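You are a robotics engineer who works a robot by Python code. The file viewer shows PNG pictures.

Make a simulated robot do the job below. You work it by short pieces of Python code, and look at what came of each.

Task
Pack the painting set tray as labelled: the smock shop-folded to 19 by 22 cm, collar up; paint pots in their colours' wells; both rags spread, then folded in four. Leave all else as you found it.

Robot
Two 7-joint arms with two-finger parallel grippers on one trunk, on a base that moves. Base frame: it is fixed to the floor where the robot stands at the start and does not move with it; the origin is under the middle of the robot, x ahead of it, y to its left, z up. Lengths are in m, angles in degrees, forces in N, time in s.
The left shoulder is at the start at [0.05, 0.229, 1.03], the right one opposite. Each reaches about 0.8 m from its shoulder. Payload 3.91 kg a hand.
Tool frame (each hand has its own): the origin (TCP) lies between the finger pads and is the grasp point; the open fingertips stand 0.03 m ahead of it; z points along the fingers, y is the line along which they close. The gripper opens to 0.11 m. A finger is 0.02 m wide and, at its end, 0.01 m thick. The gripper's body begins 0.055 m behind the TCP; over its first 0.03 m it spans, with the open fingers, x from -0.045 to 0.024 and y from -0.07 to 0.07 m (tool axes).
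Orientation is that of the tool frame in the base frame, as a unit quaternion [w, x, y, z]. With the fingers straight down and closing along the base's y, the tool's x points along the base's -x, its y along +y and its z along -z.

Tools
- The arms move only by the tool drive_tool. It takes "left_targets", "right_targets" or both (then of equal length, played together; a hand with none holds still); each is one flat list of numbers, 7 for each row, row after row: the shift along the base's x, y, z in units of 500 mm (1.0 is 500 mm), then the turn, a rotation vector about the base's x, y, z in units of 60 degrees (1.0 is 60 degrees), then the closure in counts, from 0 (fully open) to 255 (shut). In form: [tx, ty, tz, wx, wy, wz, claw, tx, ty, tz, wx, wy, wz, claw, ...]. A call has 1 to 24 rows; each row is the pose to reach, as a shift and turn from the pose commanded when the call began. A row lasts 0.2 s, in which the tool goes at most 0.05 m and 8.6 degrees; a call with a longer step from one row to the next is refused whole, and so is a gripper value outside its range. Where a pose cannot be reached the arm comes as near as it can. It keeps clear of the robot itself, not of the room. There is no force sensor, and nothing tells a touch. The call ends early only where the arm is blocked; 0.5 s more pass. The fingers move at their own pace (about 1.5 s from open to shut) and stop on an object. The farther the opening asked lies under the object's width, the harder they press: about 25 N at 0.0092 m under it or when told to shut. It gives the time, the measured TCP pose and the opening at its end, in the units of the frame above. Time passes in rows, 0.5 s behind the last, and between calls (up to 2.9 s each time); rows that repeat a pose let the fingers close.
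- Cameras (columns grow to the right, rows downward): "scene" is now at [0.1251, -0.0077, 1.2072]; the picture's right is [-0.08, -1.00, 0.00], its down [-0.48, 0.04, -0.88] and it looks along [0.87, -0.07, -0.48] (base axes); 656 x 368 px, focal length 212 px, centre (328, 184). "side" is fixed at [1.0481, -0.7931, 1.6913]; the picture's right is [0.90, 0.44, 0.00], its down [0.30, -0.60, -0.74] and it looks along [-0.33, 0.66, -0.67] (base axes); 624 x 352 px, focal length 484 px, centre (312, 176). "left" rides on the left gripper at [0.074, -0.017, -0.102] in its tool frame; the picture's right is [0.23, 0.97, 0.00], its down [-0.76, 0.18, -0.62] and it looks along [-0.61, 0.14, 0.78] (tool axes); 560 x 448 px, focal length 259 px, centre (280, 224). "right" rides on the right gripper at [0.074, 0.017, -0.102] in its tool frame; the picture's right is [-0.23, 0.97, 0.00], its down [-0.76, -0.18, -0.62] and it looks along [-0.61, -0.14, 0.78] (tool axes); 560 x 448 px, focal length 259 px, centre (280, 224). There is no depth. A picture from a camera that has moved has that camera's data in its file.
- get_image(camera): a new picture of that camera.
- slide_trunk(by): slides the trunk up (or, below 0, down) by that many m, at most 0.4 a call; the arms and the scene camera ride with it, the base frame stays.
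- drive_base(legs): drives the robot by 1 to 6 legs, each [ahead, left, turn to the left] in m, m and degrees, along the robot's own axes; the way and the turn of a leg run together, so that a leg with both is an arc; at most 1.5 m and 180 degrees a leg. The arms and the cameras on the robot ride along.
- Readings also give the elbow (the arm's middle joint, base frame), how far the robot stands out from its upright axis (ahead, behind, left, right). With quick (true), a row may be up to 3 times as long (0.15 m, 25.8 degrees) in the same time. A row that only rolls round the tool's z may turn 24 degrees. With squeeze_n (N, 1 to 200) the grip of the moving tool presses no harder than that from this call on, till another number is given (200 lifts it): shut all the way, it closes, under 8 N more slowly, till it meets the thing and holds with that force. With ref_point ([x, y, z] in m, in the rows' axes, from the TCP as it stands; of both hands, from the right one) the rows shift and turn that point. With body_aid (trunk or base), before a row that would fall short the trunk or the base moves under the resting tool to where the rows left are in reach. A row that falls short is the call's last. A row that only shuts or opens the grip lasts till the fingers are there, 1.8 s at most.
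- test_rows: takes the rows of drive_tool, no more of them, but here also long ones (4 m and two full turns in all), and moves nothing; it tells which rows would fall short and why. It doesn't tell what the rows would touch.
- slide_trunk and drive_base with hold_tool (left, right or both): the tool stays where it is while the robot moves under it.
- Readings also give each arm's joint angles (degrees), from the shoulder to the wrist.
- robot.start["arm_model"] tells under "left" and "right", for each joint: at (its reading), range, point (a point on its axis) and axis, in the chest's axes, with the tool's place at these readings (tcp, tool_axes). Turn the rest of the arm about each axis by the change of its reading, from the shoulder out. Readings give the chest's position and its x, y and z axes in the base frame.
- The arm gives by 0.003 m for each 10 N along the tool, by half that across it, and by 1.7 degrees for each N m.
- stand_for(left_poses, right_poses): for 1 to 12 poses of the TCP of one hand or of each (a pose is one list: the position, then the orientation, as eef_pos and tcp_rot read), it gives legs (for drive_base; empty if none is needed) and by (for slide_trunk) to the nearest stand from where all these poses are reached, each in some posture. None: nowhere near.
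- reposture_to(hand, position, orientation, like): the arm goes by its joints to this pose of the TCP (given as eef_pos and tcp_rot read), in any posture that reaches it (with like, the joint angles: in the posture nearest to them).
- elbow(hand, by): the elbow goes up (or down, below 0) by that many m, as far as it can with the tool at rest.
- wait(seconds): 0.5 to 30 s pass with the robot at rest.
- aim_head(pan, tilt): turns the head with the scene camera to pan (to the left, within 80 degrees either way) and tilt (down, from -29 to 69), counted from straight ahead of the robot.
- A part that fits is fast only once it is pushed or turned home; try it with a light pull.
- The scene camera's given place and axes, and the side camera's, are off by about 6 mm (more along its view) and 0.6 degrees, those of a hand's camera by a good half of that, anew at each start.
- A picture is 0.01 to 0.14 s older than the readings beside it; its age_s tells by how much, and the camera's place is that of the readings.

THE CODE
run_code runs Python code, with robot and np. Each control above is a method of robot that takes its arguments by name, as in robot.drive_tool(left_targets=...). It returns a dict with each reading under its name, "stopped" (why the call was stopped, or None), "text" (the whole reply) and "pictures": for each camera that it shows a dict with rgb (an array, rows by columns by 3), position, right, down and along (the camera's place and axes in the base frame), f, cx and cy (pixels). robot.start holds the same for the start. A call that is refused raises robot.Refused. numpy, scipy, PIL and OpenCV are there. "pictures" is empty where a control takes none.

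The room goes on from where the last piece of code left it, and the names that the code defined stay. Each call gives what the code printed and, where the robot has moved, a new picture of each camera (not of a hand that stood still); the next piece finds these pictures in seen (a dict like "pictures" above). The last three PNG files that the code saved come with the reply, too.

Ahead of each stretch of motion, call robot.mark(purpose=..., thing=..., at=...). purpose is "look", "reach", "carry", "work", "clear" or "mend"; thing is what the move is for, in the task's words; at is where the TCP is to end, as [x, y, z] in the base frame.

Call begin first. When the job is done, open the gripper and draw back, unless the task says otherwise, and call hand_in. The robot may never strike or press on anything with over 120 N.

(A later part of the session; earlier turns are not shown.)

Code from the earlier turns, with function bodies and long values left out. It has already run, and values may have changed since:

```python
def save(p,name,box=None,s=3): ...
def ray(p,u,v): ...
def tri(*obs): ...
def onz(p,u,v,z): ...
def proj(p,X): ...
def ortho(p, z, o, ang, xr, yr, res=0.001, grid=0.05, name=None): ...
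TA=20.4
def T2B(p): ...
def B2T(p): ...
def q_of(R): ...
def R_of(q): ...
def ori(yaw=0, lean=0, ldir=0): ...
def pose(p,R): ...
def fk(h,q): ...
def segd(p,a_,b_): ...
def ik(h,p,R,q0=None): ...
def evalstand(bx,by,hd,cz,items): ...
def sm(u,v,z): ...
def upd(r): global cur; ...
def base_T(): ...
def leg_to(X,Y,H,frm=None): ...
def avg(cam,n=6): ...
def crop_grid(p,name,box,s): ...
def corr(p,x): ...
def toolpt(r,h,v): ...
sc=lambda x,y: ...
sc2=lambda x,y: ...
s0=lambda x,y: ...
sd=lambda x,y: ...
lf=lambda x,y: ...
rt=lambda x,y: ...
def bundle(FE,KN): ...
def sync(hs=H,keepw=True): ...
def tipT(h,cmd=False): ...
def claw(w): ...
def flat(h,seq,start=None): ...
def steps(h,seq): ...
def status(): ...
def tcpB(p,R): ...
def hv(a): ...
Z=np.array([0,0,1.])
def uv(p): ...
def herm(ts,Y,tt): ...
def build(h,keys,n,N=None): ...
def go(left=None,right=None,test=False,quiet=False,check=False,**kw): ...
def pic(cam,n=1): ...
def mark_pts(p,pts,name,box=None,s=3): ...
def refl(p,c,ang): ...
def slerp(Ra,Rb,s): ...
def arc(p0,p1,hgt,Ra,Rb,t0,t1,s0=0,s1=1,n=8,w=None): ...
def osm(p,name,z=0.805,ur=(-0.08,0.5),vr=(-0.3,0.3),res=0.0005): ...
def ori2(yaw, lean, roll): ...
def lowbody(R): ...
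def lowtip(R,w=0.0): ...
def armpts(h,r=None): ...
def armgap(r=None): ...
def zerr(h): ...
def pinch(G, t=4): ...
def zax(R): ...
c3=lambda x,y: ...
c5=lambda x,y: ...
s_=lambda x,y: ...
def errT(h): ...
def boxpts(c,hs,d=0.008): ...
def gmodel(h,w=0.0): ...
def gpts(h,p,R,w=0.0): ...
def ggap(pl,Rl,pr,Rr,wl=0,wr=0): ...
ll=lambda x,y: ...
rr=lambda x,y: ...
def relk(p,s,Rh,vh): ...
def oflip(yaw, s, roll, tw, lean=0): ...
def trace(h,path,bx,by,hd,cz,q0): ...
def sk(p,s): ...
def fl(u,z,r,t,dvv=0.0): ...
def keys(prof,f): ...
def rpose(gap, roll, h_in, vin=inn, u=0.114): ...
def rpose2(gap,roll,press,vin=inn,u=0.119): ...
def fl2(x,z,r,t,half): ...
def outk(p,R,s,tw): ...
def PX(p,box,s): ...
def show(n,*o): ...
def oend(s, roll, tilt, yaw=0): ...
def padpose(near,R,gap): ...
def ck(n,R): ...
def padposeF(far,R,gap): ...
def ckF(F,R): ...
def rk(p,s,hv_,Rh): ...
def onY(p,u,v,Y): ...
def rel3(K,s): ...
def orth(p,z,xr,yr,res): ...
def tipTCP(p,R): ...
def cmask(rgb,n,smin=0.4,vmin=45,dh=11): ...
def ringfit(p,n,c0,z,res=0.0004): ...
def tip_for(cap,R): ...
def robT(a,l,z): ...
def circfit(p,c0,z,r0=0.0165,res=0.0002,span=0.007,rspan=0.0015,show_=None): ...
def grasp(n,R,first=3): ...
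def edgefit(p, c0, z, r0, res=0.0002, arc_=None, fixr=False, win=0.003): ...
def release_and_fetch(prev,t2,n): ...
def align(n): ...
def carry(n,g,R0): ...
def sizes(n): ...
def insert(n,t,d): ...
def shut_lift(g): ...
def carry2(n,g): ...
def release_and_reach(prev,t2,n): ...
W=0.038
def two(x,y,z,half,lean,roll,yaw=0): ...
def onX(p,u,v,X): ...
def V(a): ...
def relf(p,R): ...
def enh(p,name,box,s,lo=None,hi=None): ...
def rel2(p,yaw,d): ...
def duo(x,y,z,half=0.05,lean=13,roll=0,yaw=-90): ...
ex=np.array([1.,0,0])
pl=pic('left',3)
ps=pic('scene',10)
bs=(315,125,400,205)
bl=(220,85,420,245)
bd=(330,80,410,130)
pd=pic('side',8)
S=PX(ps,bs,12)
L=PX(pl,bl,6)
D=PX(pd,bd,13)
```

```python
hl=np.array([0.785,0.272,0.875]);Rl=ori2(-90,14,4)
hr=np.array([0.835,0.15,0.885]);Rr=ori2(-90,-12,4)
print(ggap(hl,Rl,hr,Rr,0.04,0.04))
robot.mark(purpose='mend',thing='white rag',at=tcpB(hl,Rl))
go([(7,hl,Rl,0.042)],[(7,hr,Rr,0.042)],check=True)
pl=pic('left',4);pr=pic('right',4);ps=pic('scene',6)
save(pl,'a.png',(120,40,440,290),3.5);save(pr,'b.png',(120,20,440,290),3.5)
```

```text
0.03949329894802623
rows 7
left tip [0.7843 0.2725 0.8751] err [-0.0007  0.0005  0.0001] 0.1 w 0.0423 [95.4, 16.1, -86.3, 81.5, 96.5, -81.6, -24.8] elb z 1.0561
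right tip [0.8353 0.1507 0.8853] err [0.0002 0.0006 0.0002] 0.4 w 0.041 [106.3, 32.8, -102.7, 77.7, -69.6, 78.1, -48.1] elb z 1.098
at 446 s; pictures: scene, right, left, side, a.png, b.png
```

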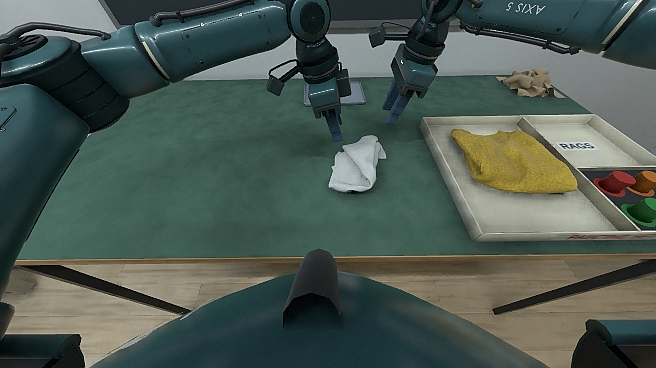

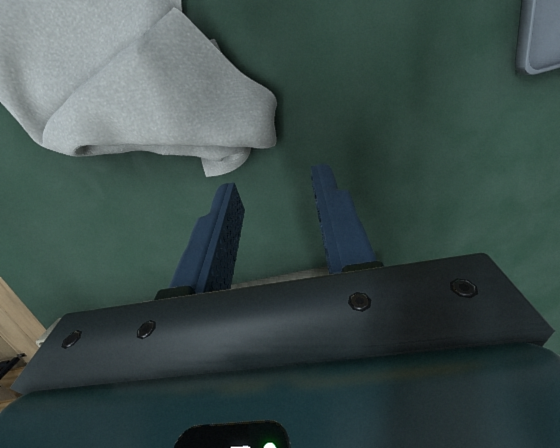

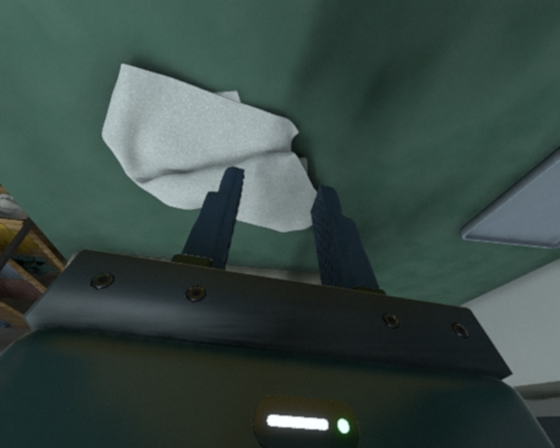

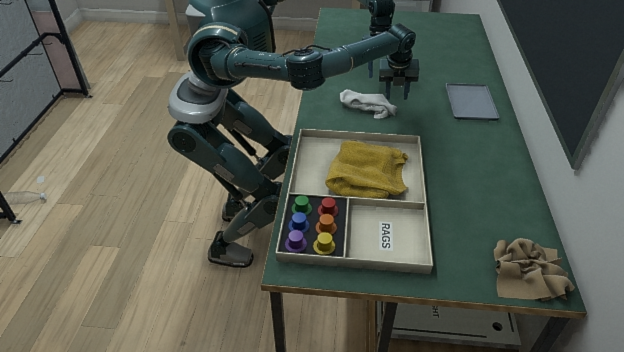

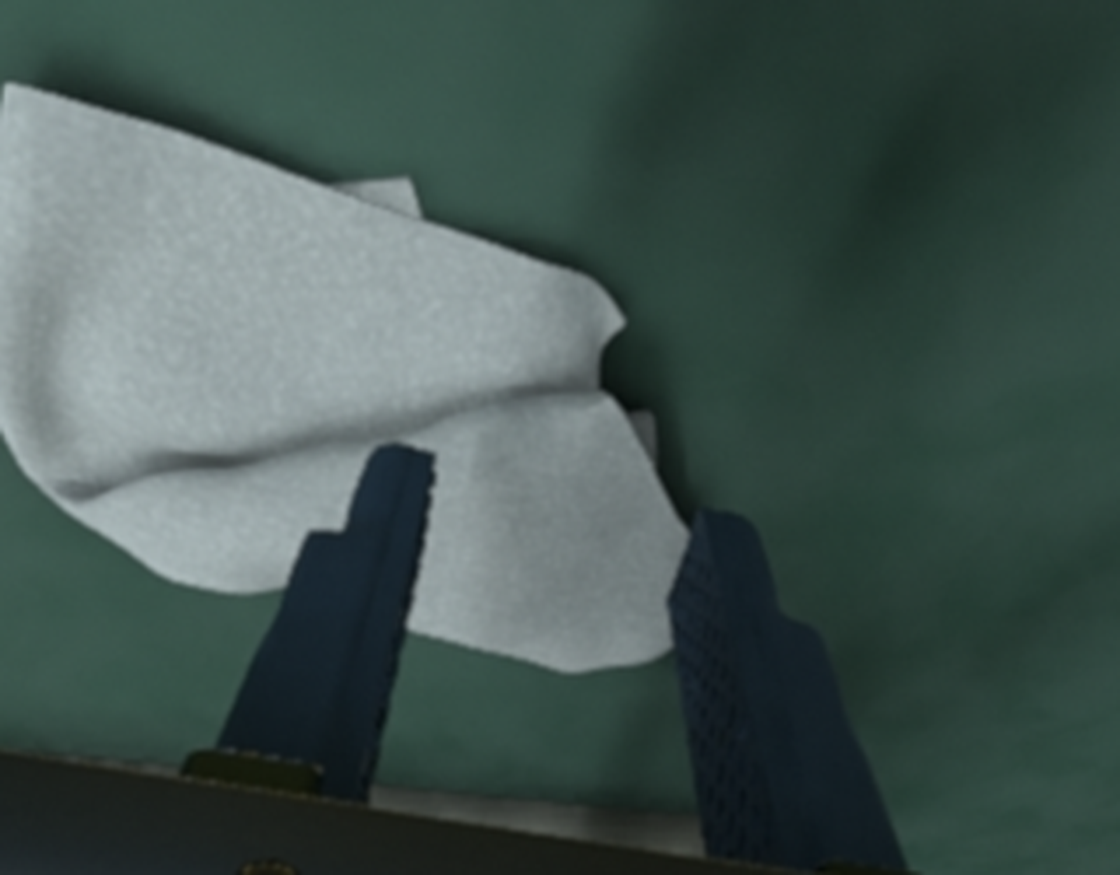

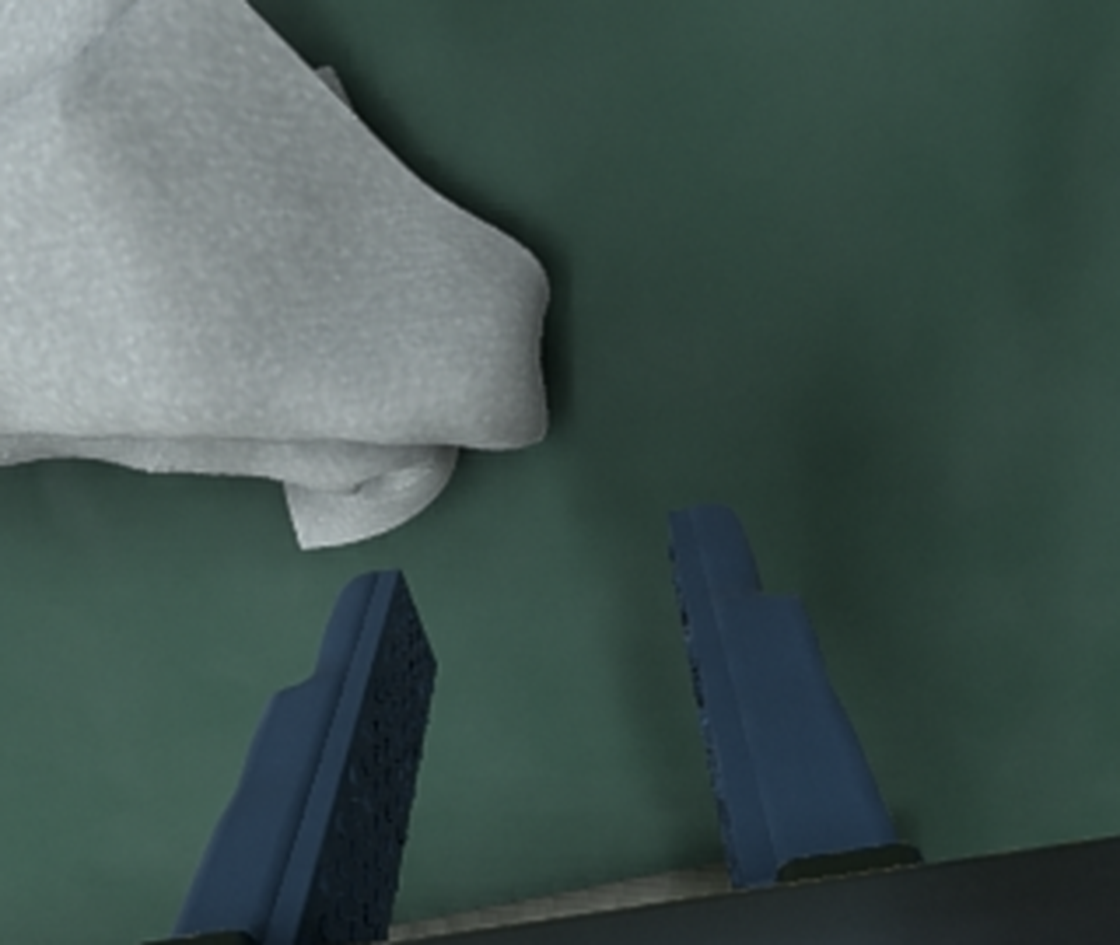

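```python
L2=PX(pl,(120,40,440,290),3.5);R2=PX(pr,(120,20,440,290),3.5)
show('A',L(1050,368),L2(626,322))
show('A0',L(1005,303),L2(590,278))
show('A1',L(985,440),L2(600,360))
show('C',L(797,183),L2(410,178))
show('E',L2(652,412),R2(331,68))
show('D',R2(301,548),D(575,490),S(855,390))
show('B fold L',R2(548,285),L(1088,730))
show('B fold R',R2(545,438),D(845,462))
show('pleat tip',L(1050,485),L2(608,395),(pr,172,7))
enh(pl,'a.png',(200,75,330,185),9,40,190)
ortho(pr,0.808,(0,0),TA,(0.64,0.88),(0.12,0.32),0.00025,0.02,'b.png')
bs2=(320,128,395,200);enh(ps,'c.png',bs2,13,100,230)
```

```text
A [0.8016 0.2644 0.8017] [0.0009, 0.0009]
A0 [0.792  0.2704 0.7967] [0.0006, 0.0006]
A1 [0.7987 0.2516 0.8011] [0.0022, 0.0022]
C [0.7517 0.2836 0.7974] [0.0011, 0.0011]
E [0.8137 0.2419 0.8011] [0.0011, 0.0011]
D [0.7747 0.1522 0.8043] [0.0022, 0.0016, 0.0028]
B fold L [0.8479 0.195  0.8111] [0.002, 0.002]
B fold R [0.8384 0.1629 0.8089] [0.0005, 0.0005]
pleat tip [0.797  0.2585 0.8221] [0.0011, 0.0018, 0.0012]
at 446 s; pictures: a.png, b.png, c.png
```

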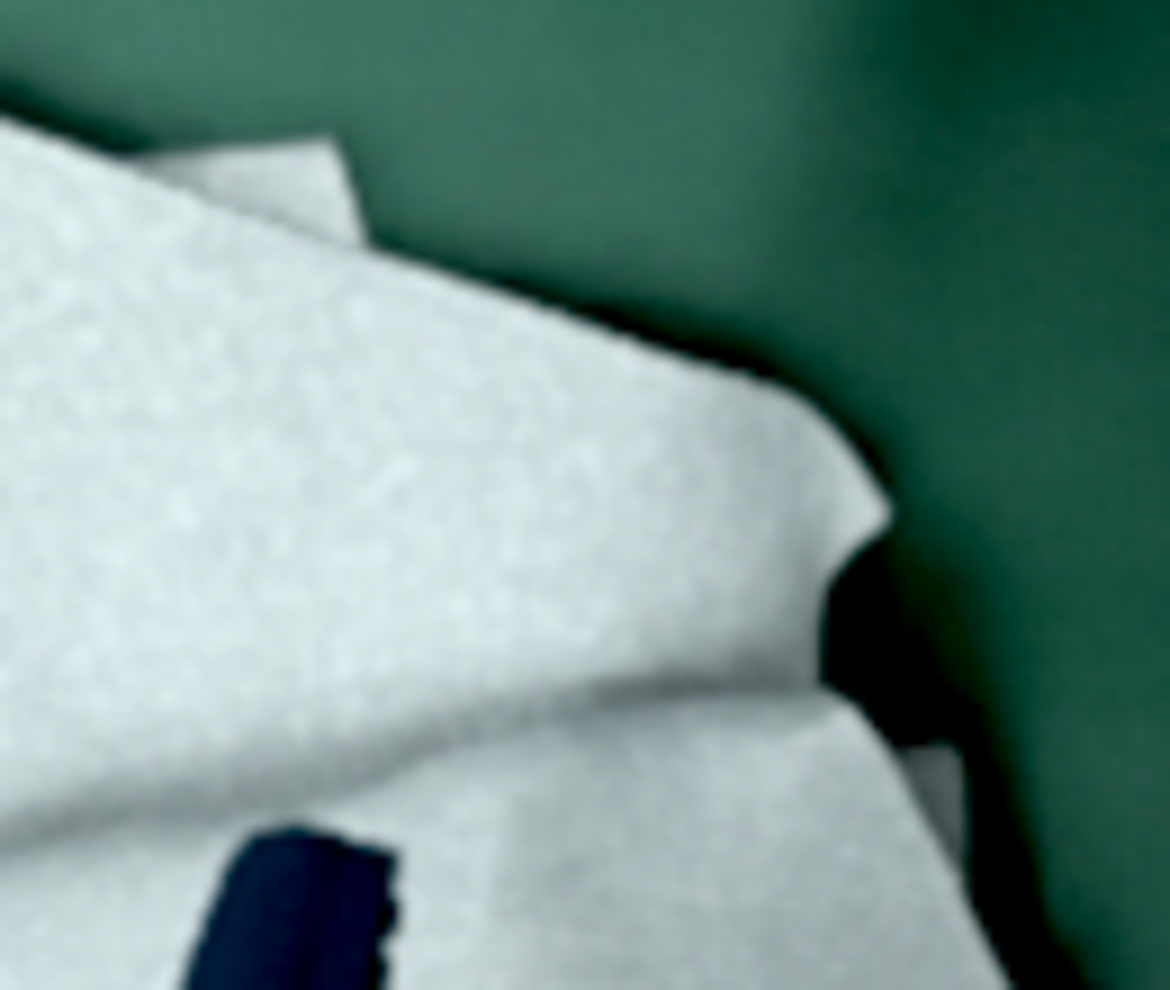

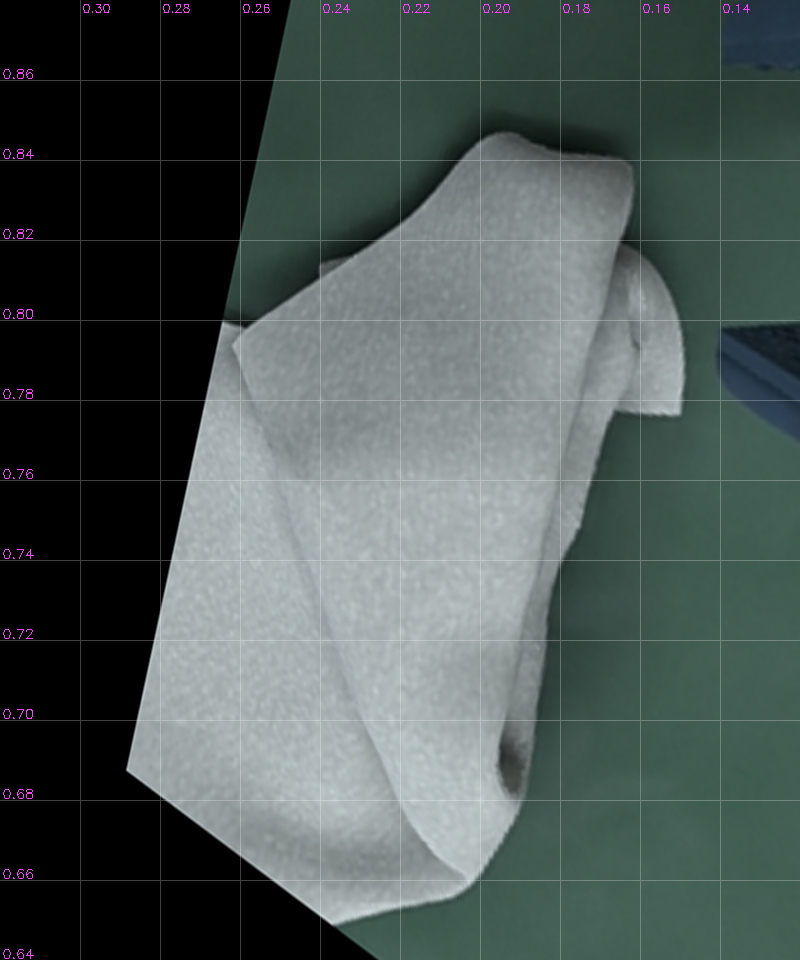

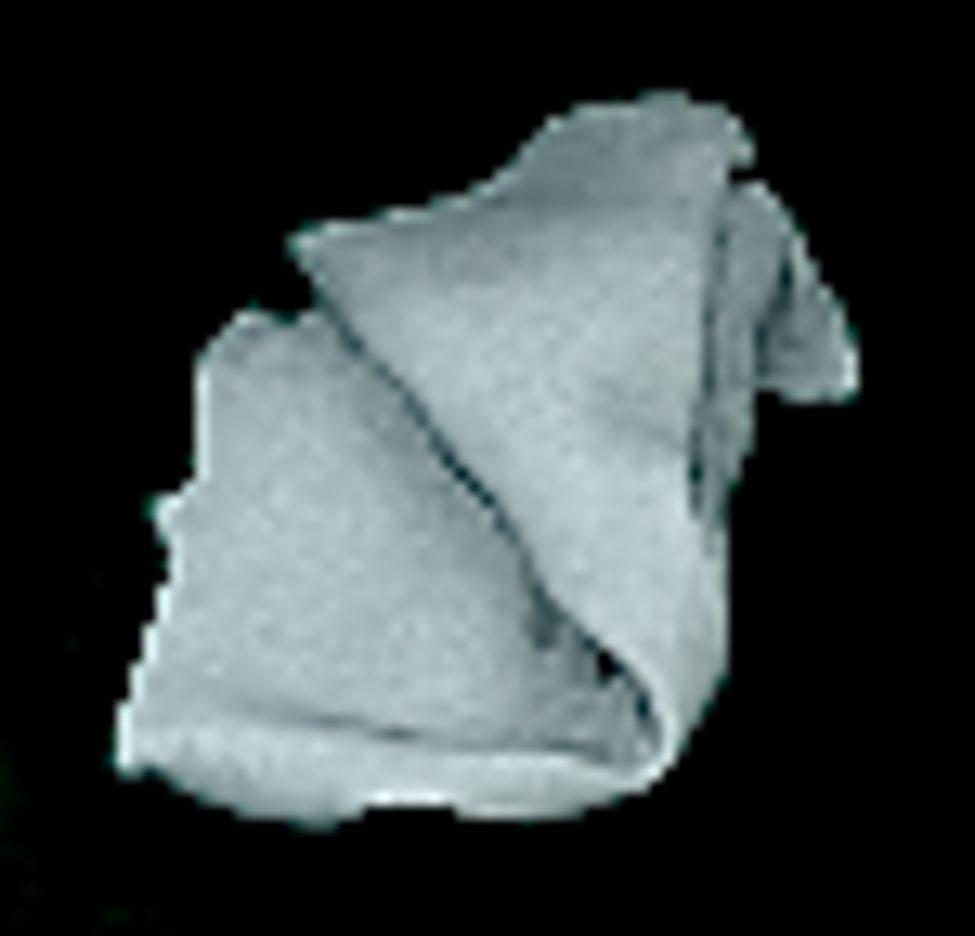

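```python
Ra=ori2(-90,11,-2);pa=np.array([0.798,0.267,0.799])
print(ggap(pa,Ra,hr,Rr,0.04,0.04))
robot.mark(purpose='mend',thing='white rag',at=tcpB(pa,Ra))
go([(3,pa+np.array([0,0.006,0.025]),Ra,W),(6,pa,Ra,W)],check=True)
print(zerr('left'))
pl=pic('left',3);pr=pic('right',3)
enh(pl,'a.png',(180,90,380,290),5);enh(pr,'b.png',(60,0,300,190),4)
```

```text
0.04851915377621477
rows 6
left tip [0.7973 0.2675 0.8004] err [-0.0008  0.0005  0.0014] 0.3 w 0.038 [89.8, 10.2, -91.0, 69.8, 97.3, -80.5, -31.0] elb z 1.0221
right tip [0.8347 0.1505 0.8858] err [-0.0004  0.0004  0.0007] 0.5 w 0.041 [106.7, 33.0, -102.6, 77.8, -69.5, 78.3, -48.0] elb z 1.0961
0.001369123919294446
at 447 s; pictures: scene, left, side, a.png, b.png
```

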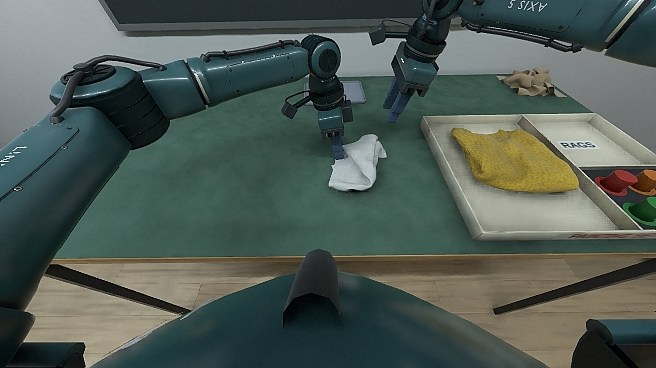

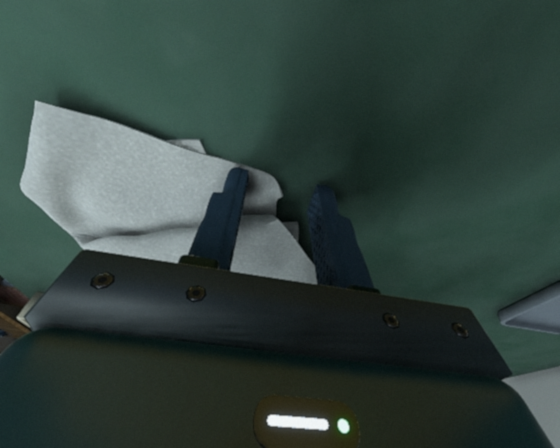

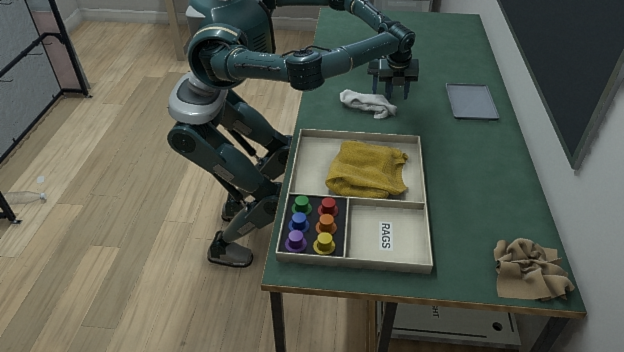

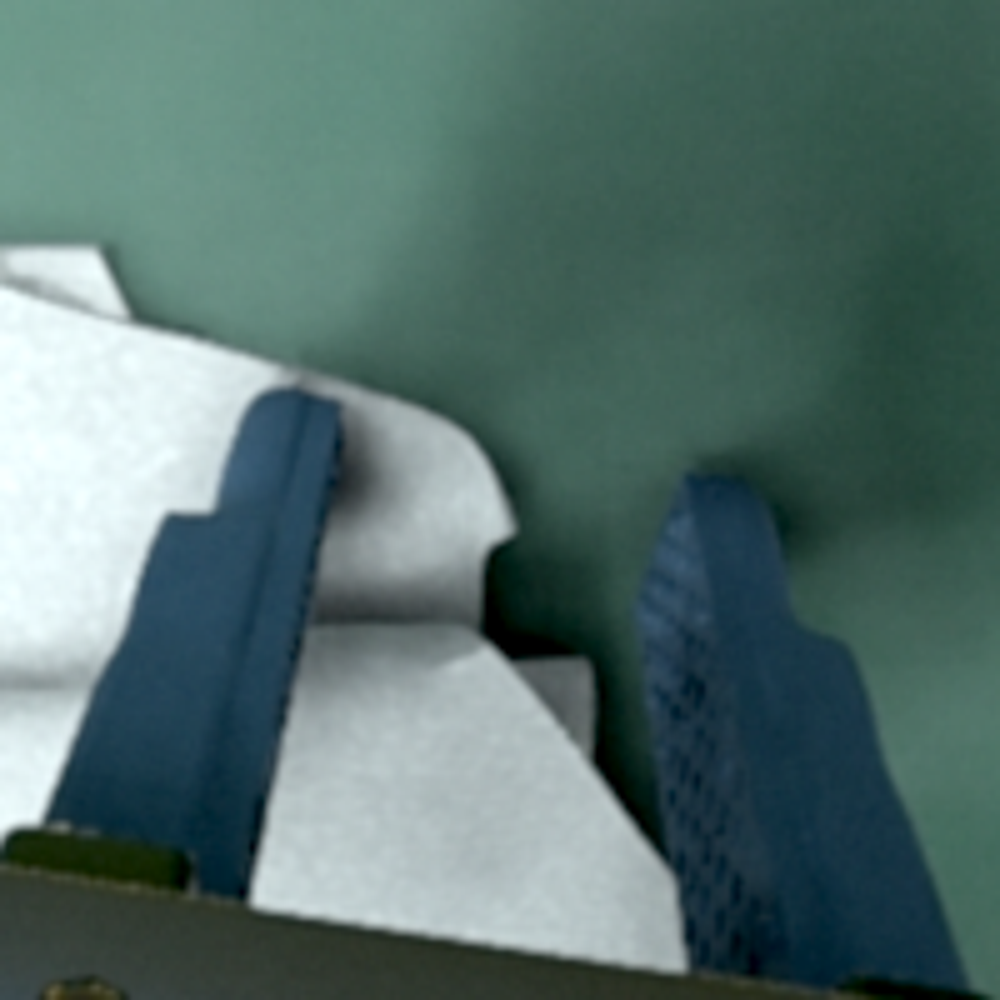

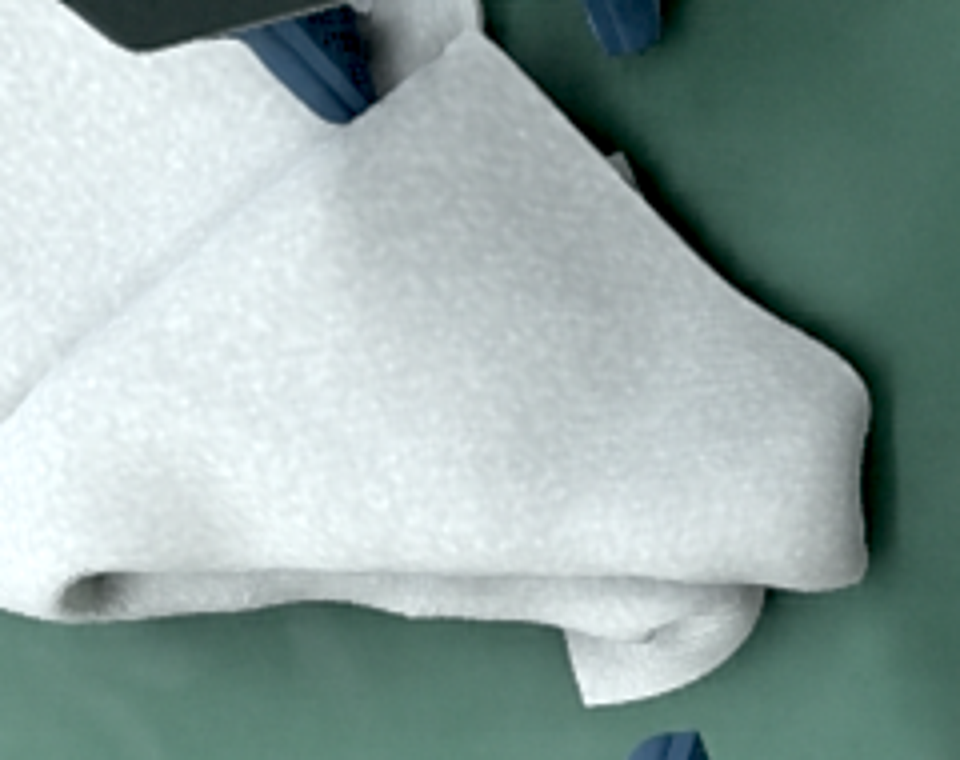

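```python
pinch({'left':-ex*0.0175})
pl=pic('left',3);enh(pl,'a.png',(180,90,380,290),5)
pr=pic('right',3);enh(pr,'b.png',(60,0,300,190),4)
```

```text
left press 0.0014 contact z 0.7977
rows 5
left tip [0.7811 0.2665 0.801 ] err [ 0.0005 -0.0005  0.0024] 0.2 w 0.0025 [89.8, 12.0, -90.8, 75.0, 96.8, -80.1, -27.4] elb z 1.0212
right tip [0.8348 0.1504 0.8855] err [-0.0003  0.0003  0.0004] 0.5 w 0.041 [106.7, 33.0, -102.6, 77.8, -69.5, 78.3, -48.0] elb z 1.0961
at 449 s; pictures: scene, left, side, a.png, b.png
```

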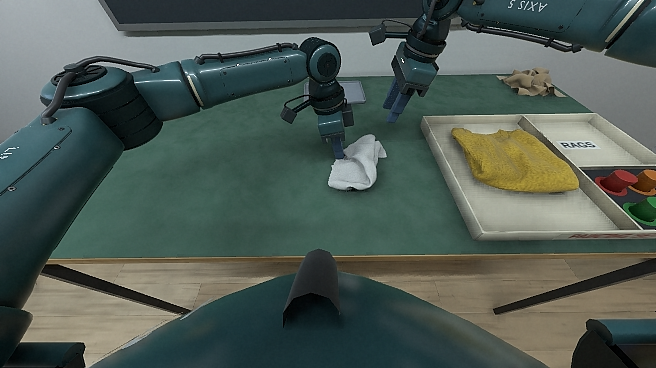

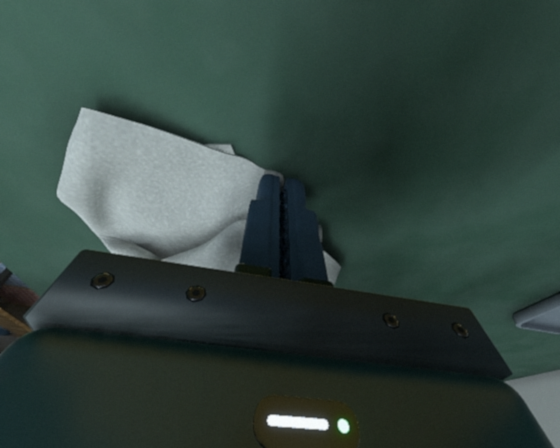

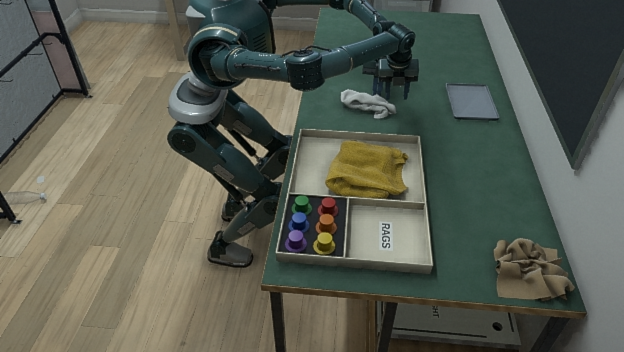

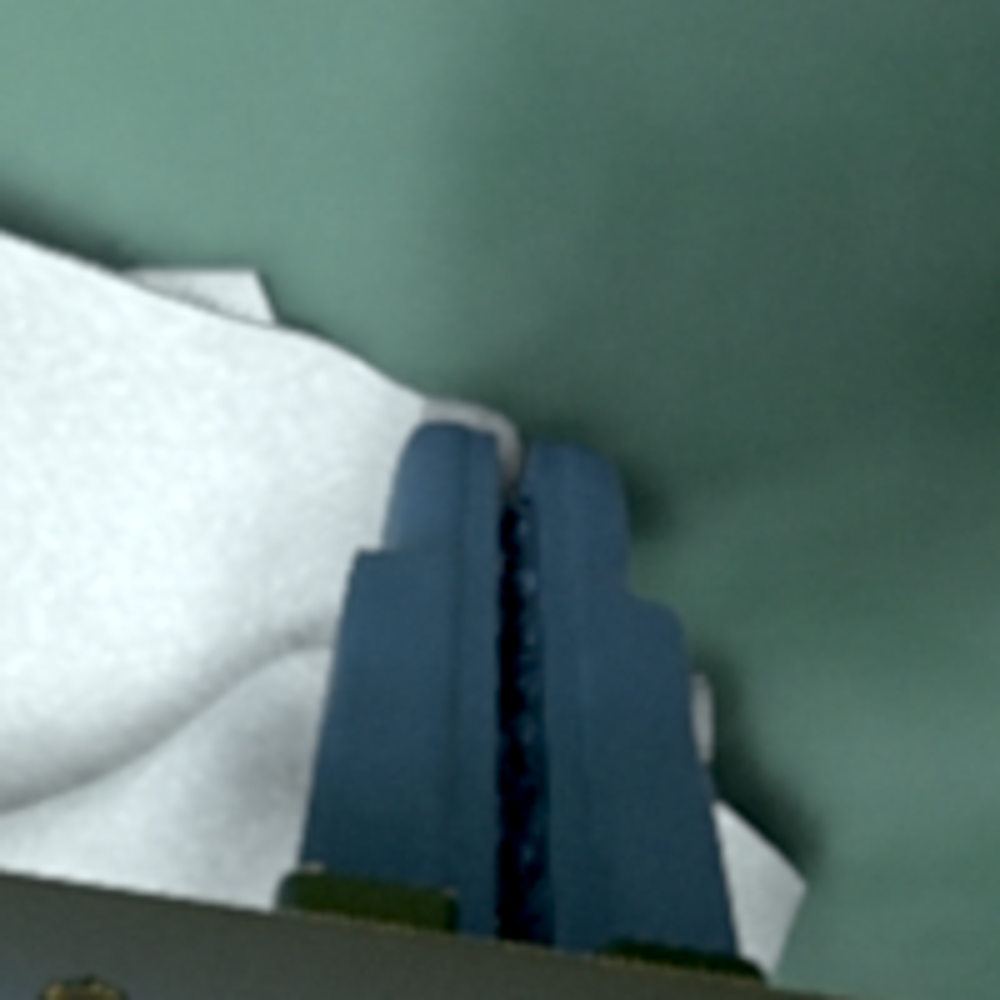

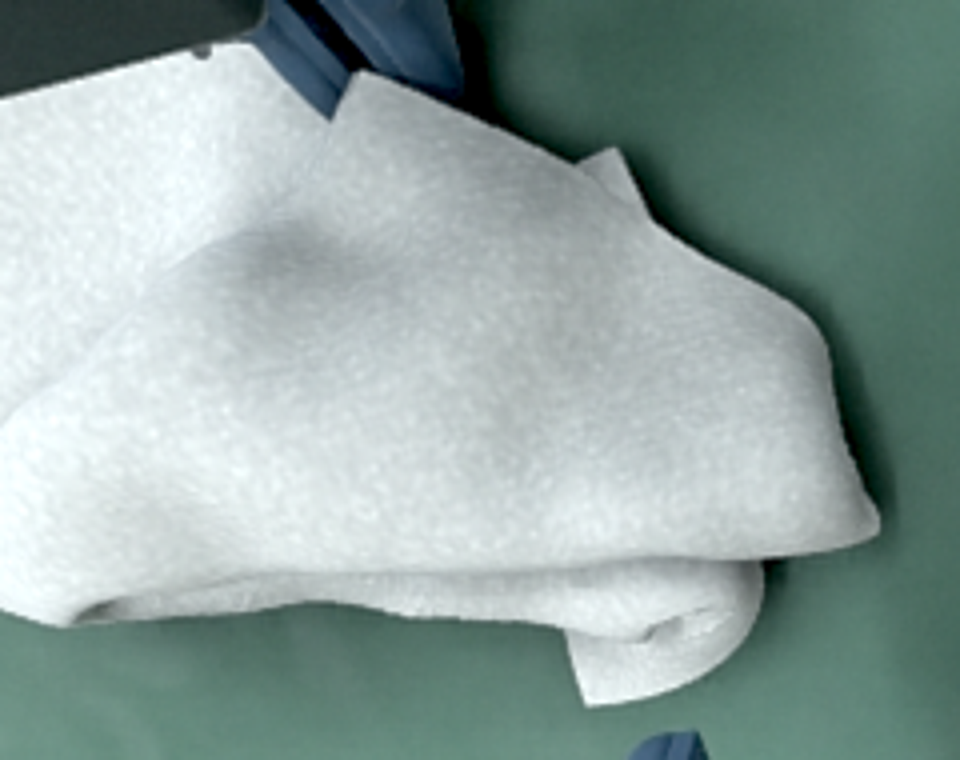

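```python
p=tipT('left',1);pb=np.array([0.625,0.275,0.895]);Rb_=ori2(-90,8,10)
robot.mark(purpose='mend',thing='white rag',at=tcpB(pb,Rb_))
go([(2,p+np.array([-0.008,0.008,0.035]),None,0.0),(5,np.array([0.715,0.285,0.90]),ori2(-90,10,3),0.0),(8,pb,Rb_,0.0)],check=True)
pl=pic('left',3);save(pl,'a.png',None,2)
pr=pic('right',3);save(pr,'b.png',(0,0,400,250),3)
ps=pic('scene',6);enh(ps,'c.png',(300,90,420,210),8)
```

```text
rows 8
left tip [0.6248 0.2759 0.8953] err [-0.0004  0.0009  0.0002] 0.3 w 0.0025 [104.8, 19.2, -87.0, 118.2, 94.7, -84.0, 9.3] elb z 1.1031
right tip [0.8349 0.1503 0.885 ] err [-0.0002  0.0002 -0.0001] 0.5 w 0.041 [106.4, 33.0, -102.7, 78.0, -69.7, 78.0, -48.0] elb z 1.0983
at 451 s; pictures: scene, left, side, a.png, b.png, c.png
```

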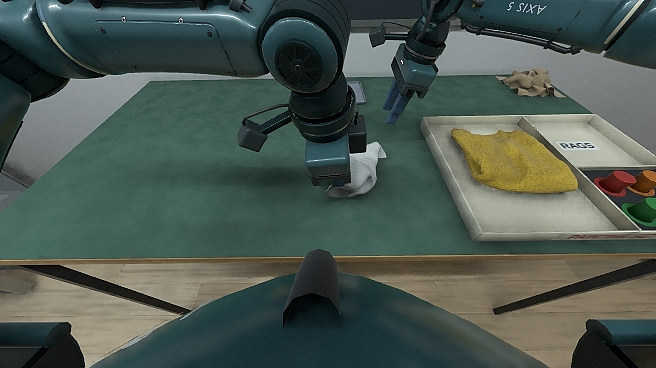

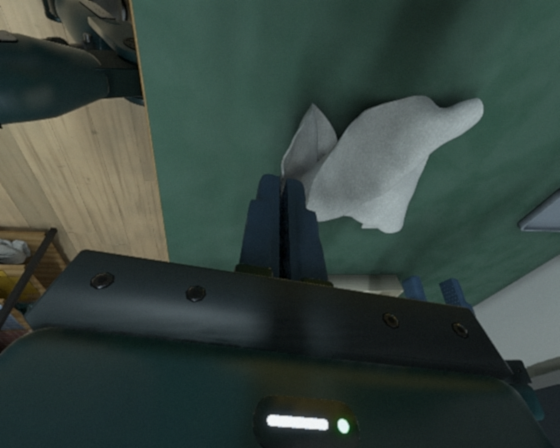

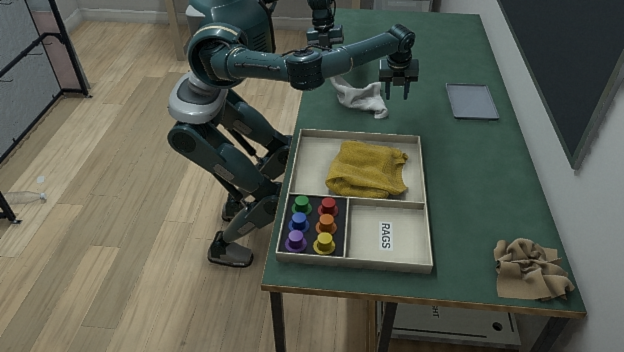

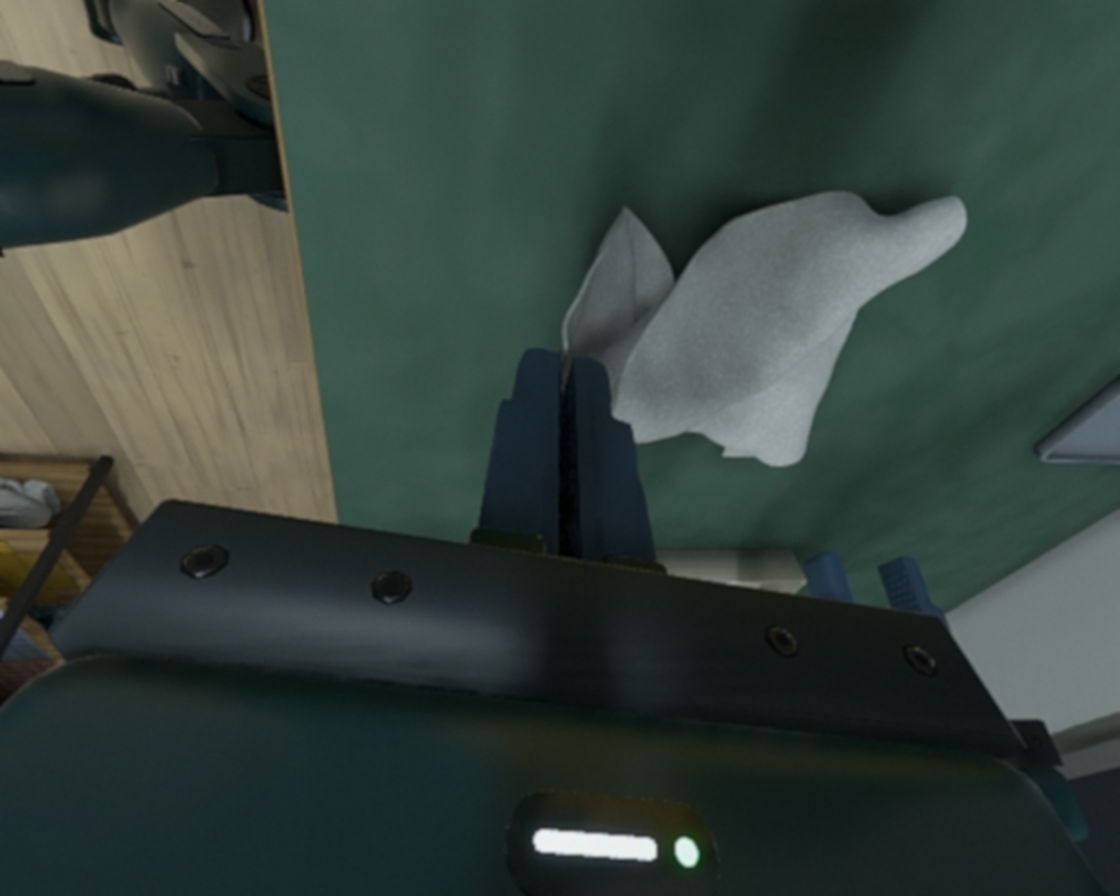

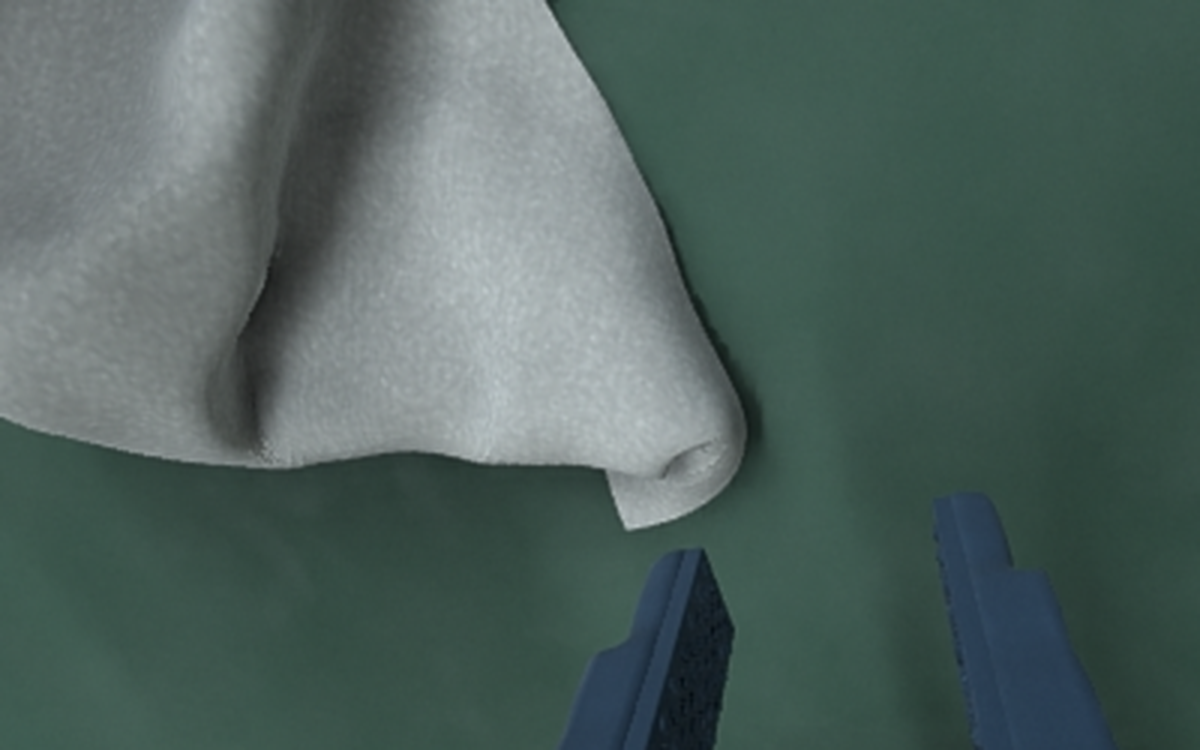

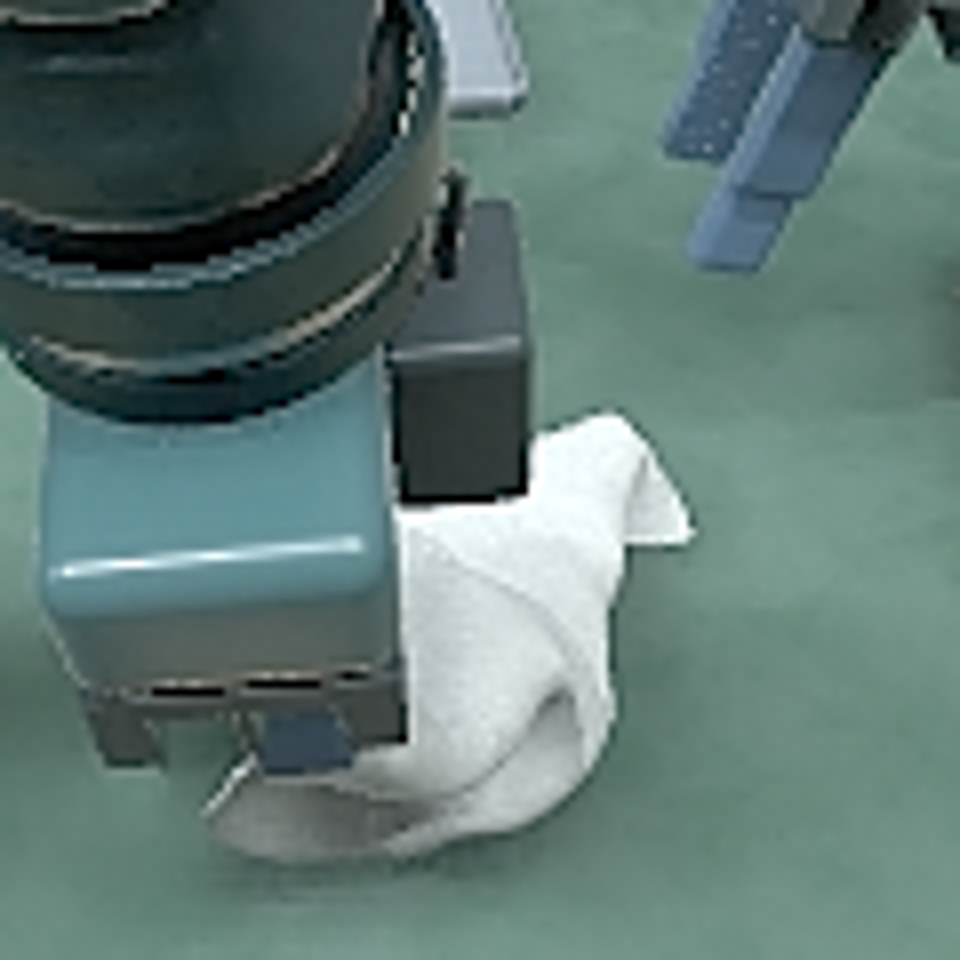

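```python
pb=np.array([0.745,0.30,1.12]);Rb_=ori2(-90,5,14)
robot.mark(purpose='mend',thing='white rag',at=tcpB(pb,Rb_))
hr=np.array([0.80,0.08,0.93]);Rr=ori2(-90,-20,4)
go([(4,np.array([0.68,0.29,0.99]),None,0.0),(9,pb,Rb_,0.0)],[(6,hr,Rr,0.042)],check=True)
```

```text
rows 9
left tip [0.7441 0.3009 1.1205] err [-0.0007  0.0009  0.0005] 0.3 w 0.0025 [124.7, 11.7, -81.3, 71.4, 108.5, -103.8, -25.6] elb z 1.2031
right tip [0.7997 0.0804 0.9296] err [-0.0005  0.0004 -0.0004] 0.3 w 0.041 [110.1, 48.9, -99.7, 85.7, -63.5, 81.2, -54.6] elb z 1.0971
at 453 s; pictures: scene, right, left, side
```

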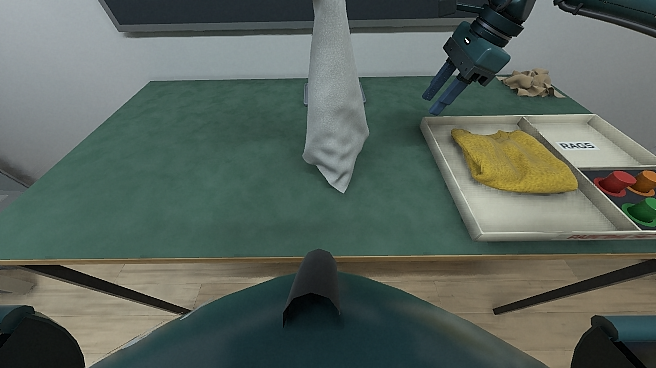

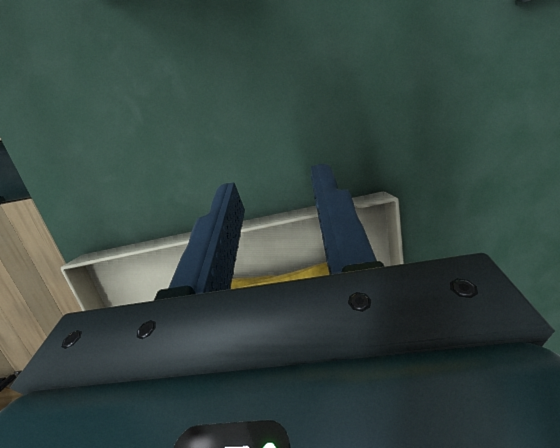

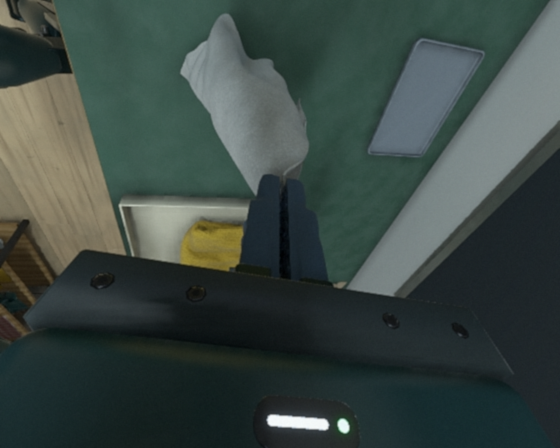

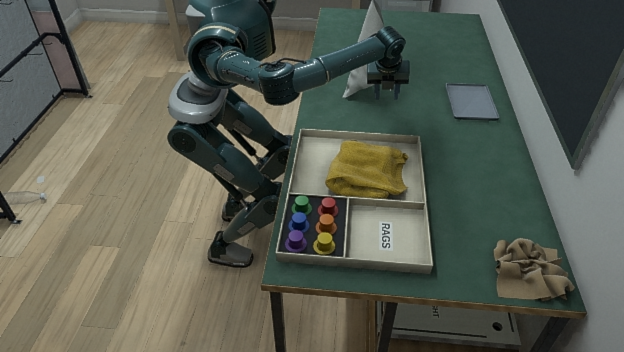

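```python
for i in range(6): pic('scene',1)
pl=pic('left',3);save(pl,'a.png',(140,40,440,300),3.5)
ps=pic('scene',4);bs=(260,0,440,190);enh(ps,'b.png',bs,5)
pd=pic('side',6);bd=(310,10,420,130);enh(pd,'c.png',bd,8)
```

```text
at 458 s; pictures: a.png, b.png, c.png
```

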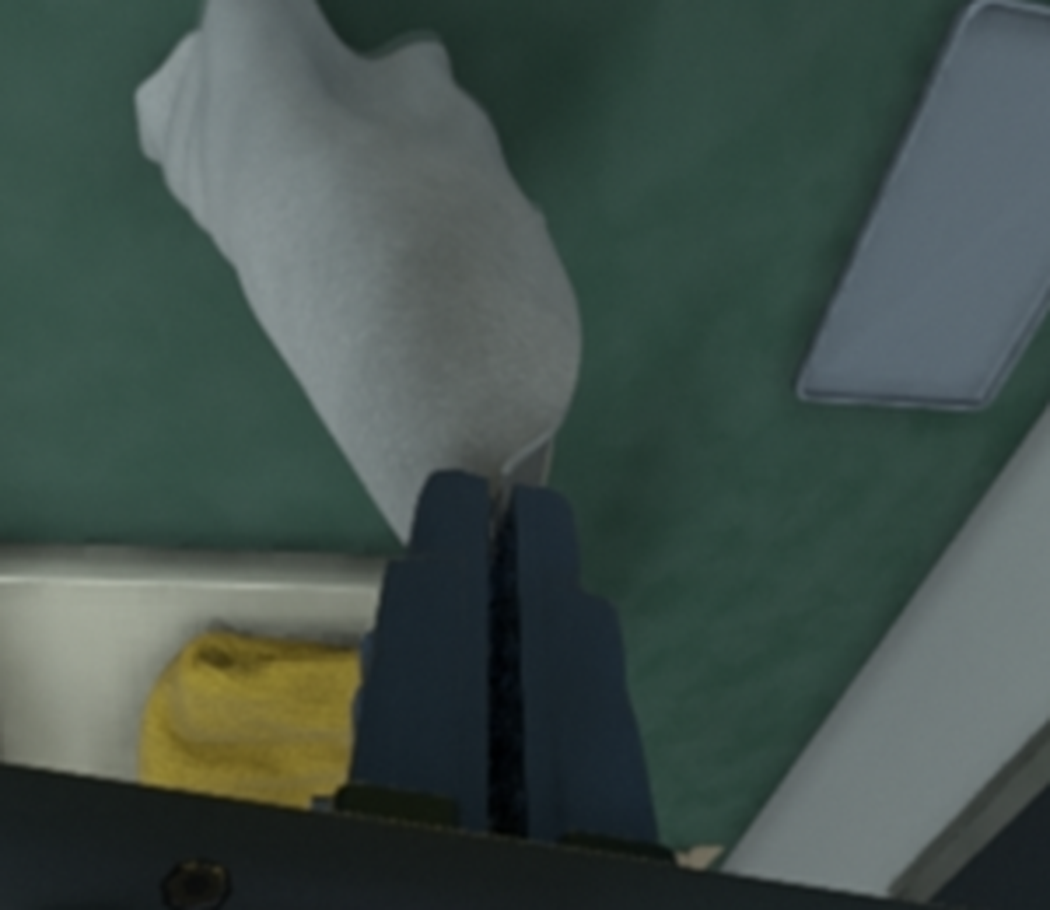

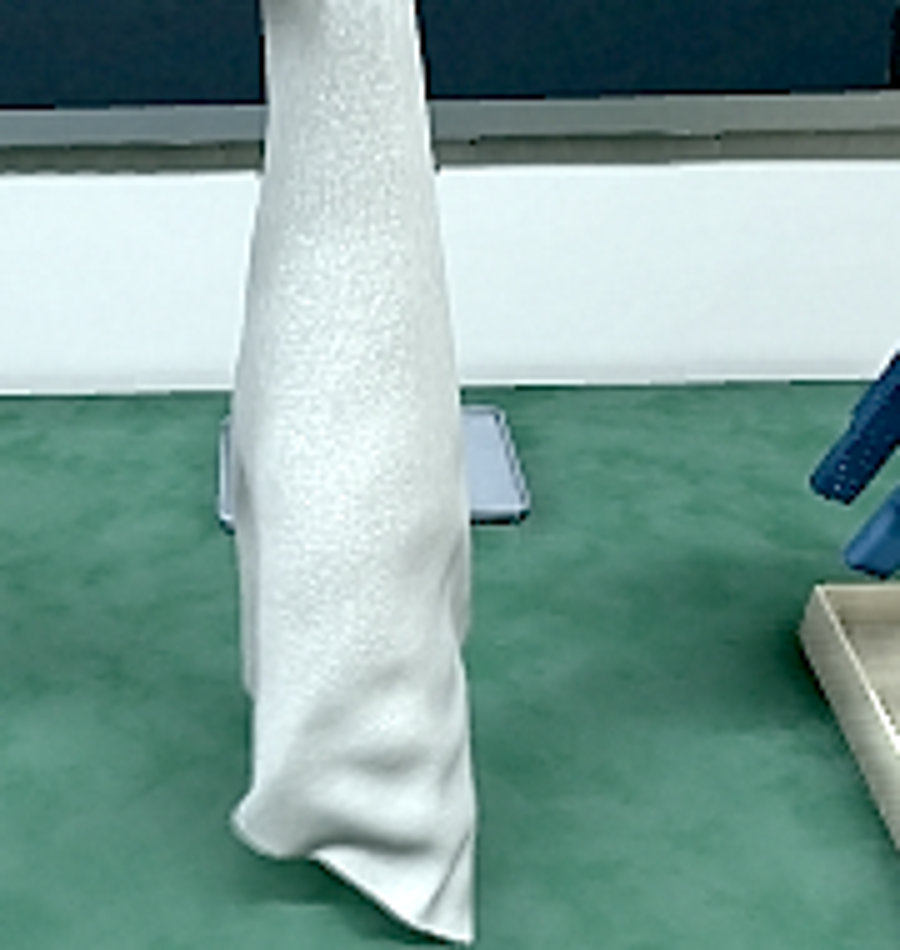

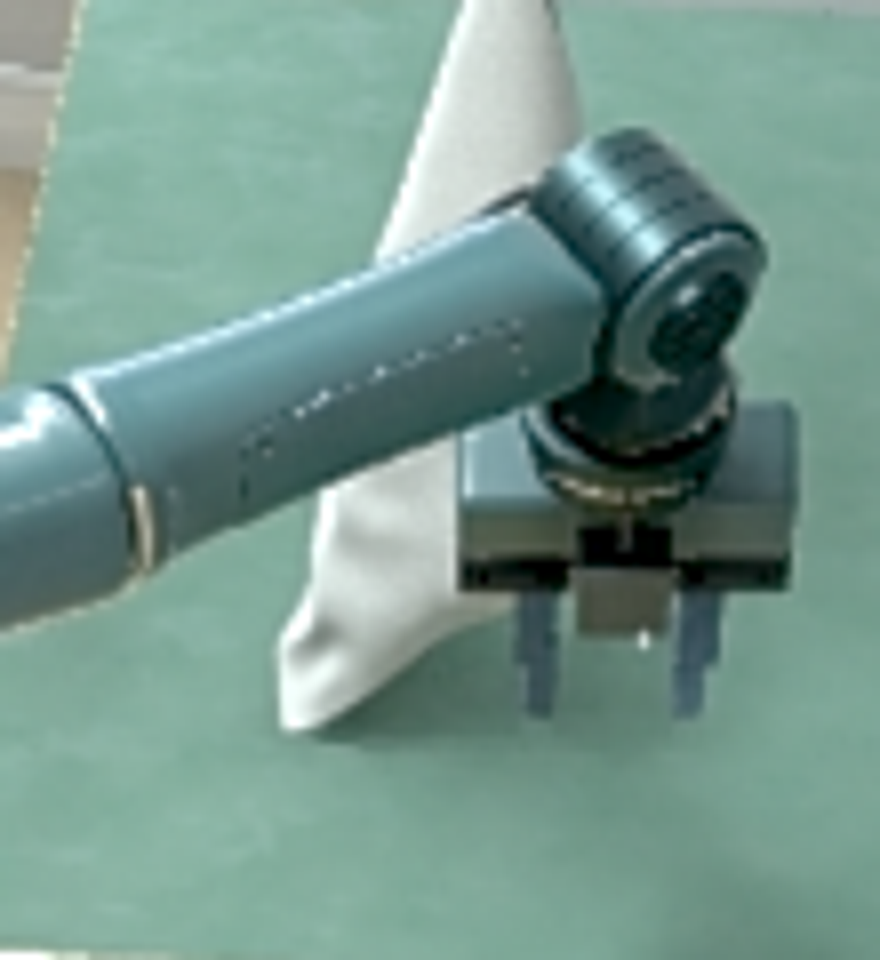

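```python
pb=np.array([0.745,0.30,1.165]);Rb_=ori2(-180,-14,5)
hr=np.array([0.745,0.13,0.935]);Rr=ori2(-90,-72,0)
robot.mark(purpose='mend',thing='white rag',at=tcpB(hr,Rr))
go([(3,pb-Z*0.005,None,0.0),(15,pb,Rb_,0.0)],[(12,hr,Rr,0.042)],check=True)
```

```text
rows 19
left tip [0.7446 0.3    1.1651] err [-0.0005  0.0001  0.0001] 0.2 w 0.0027 [130.6, 7.9, -83.4, 61.0, 111.8, -106.7, -119.6] elb z 1.2279
right tip [0.7449 0.1304 0.9353] err [-0.0002  0.0004  0.0004] 0.4 w 0.041 [82.9, 65.3, -84.5, 95.0, -23.4, 61.6, -80.8] elb z 1.009
at 462 s; pictures: scene, right, left, side
```

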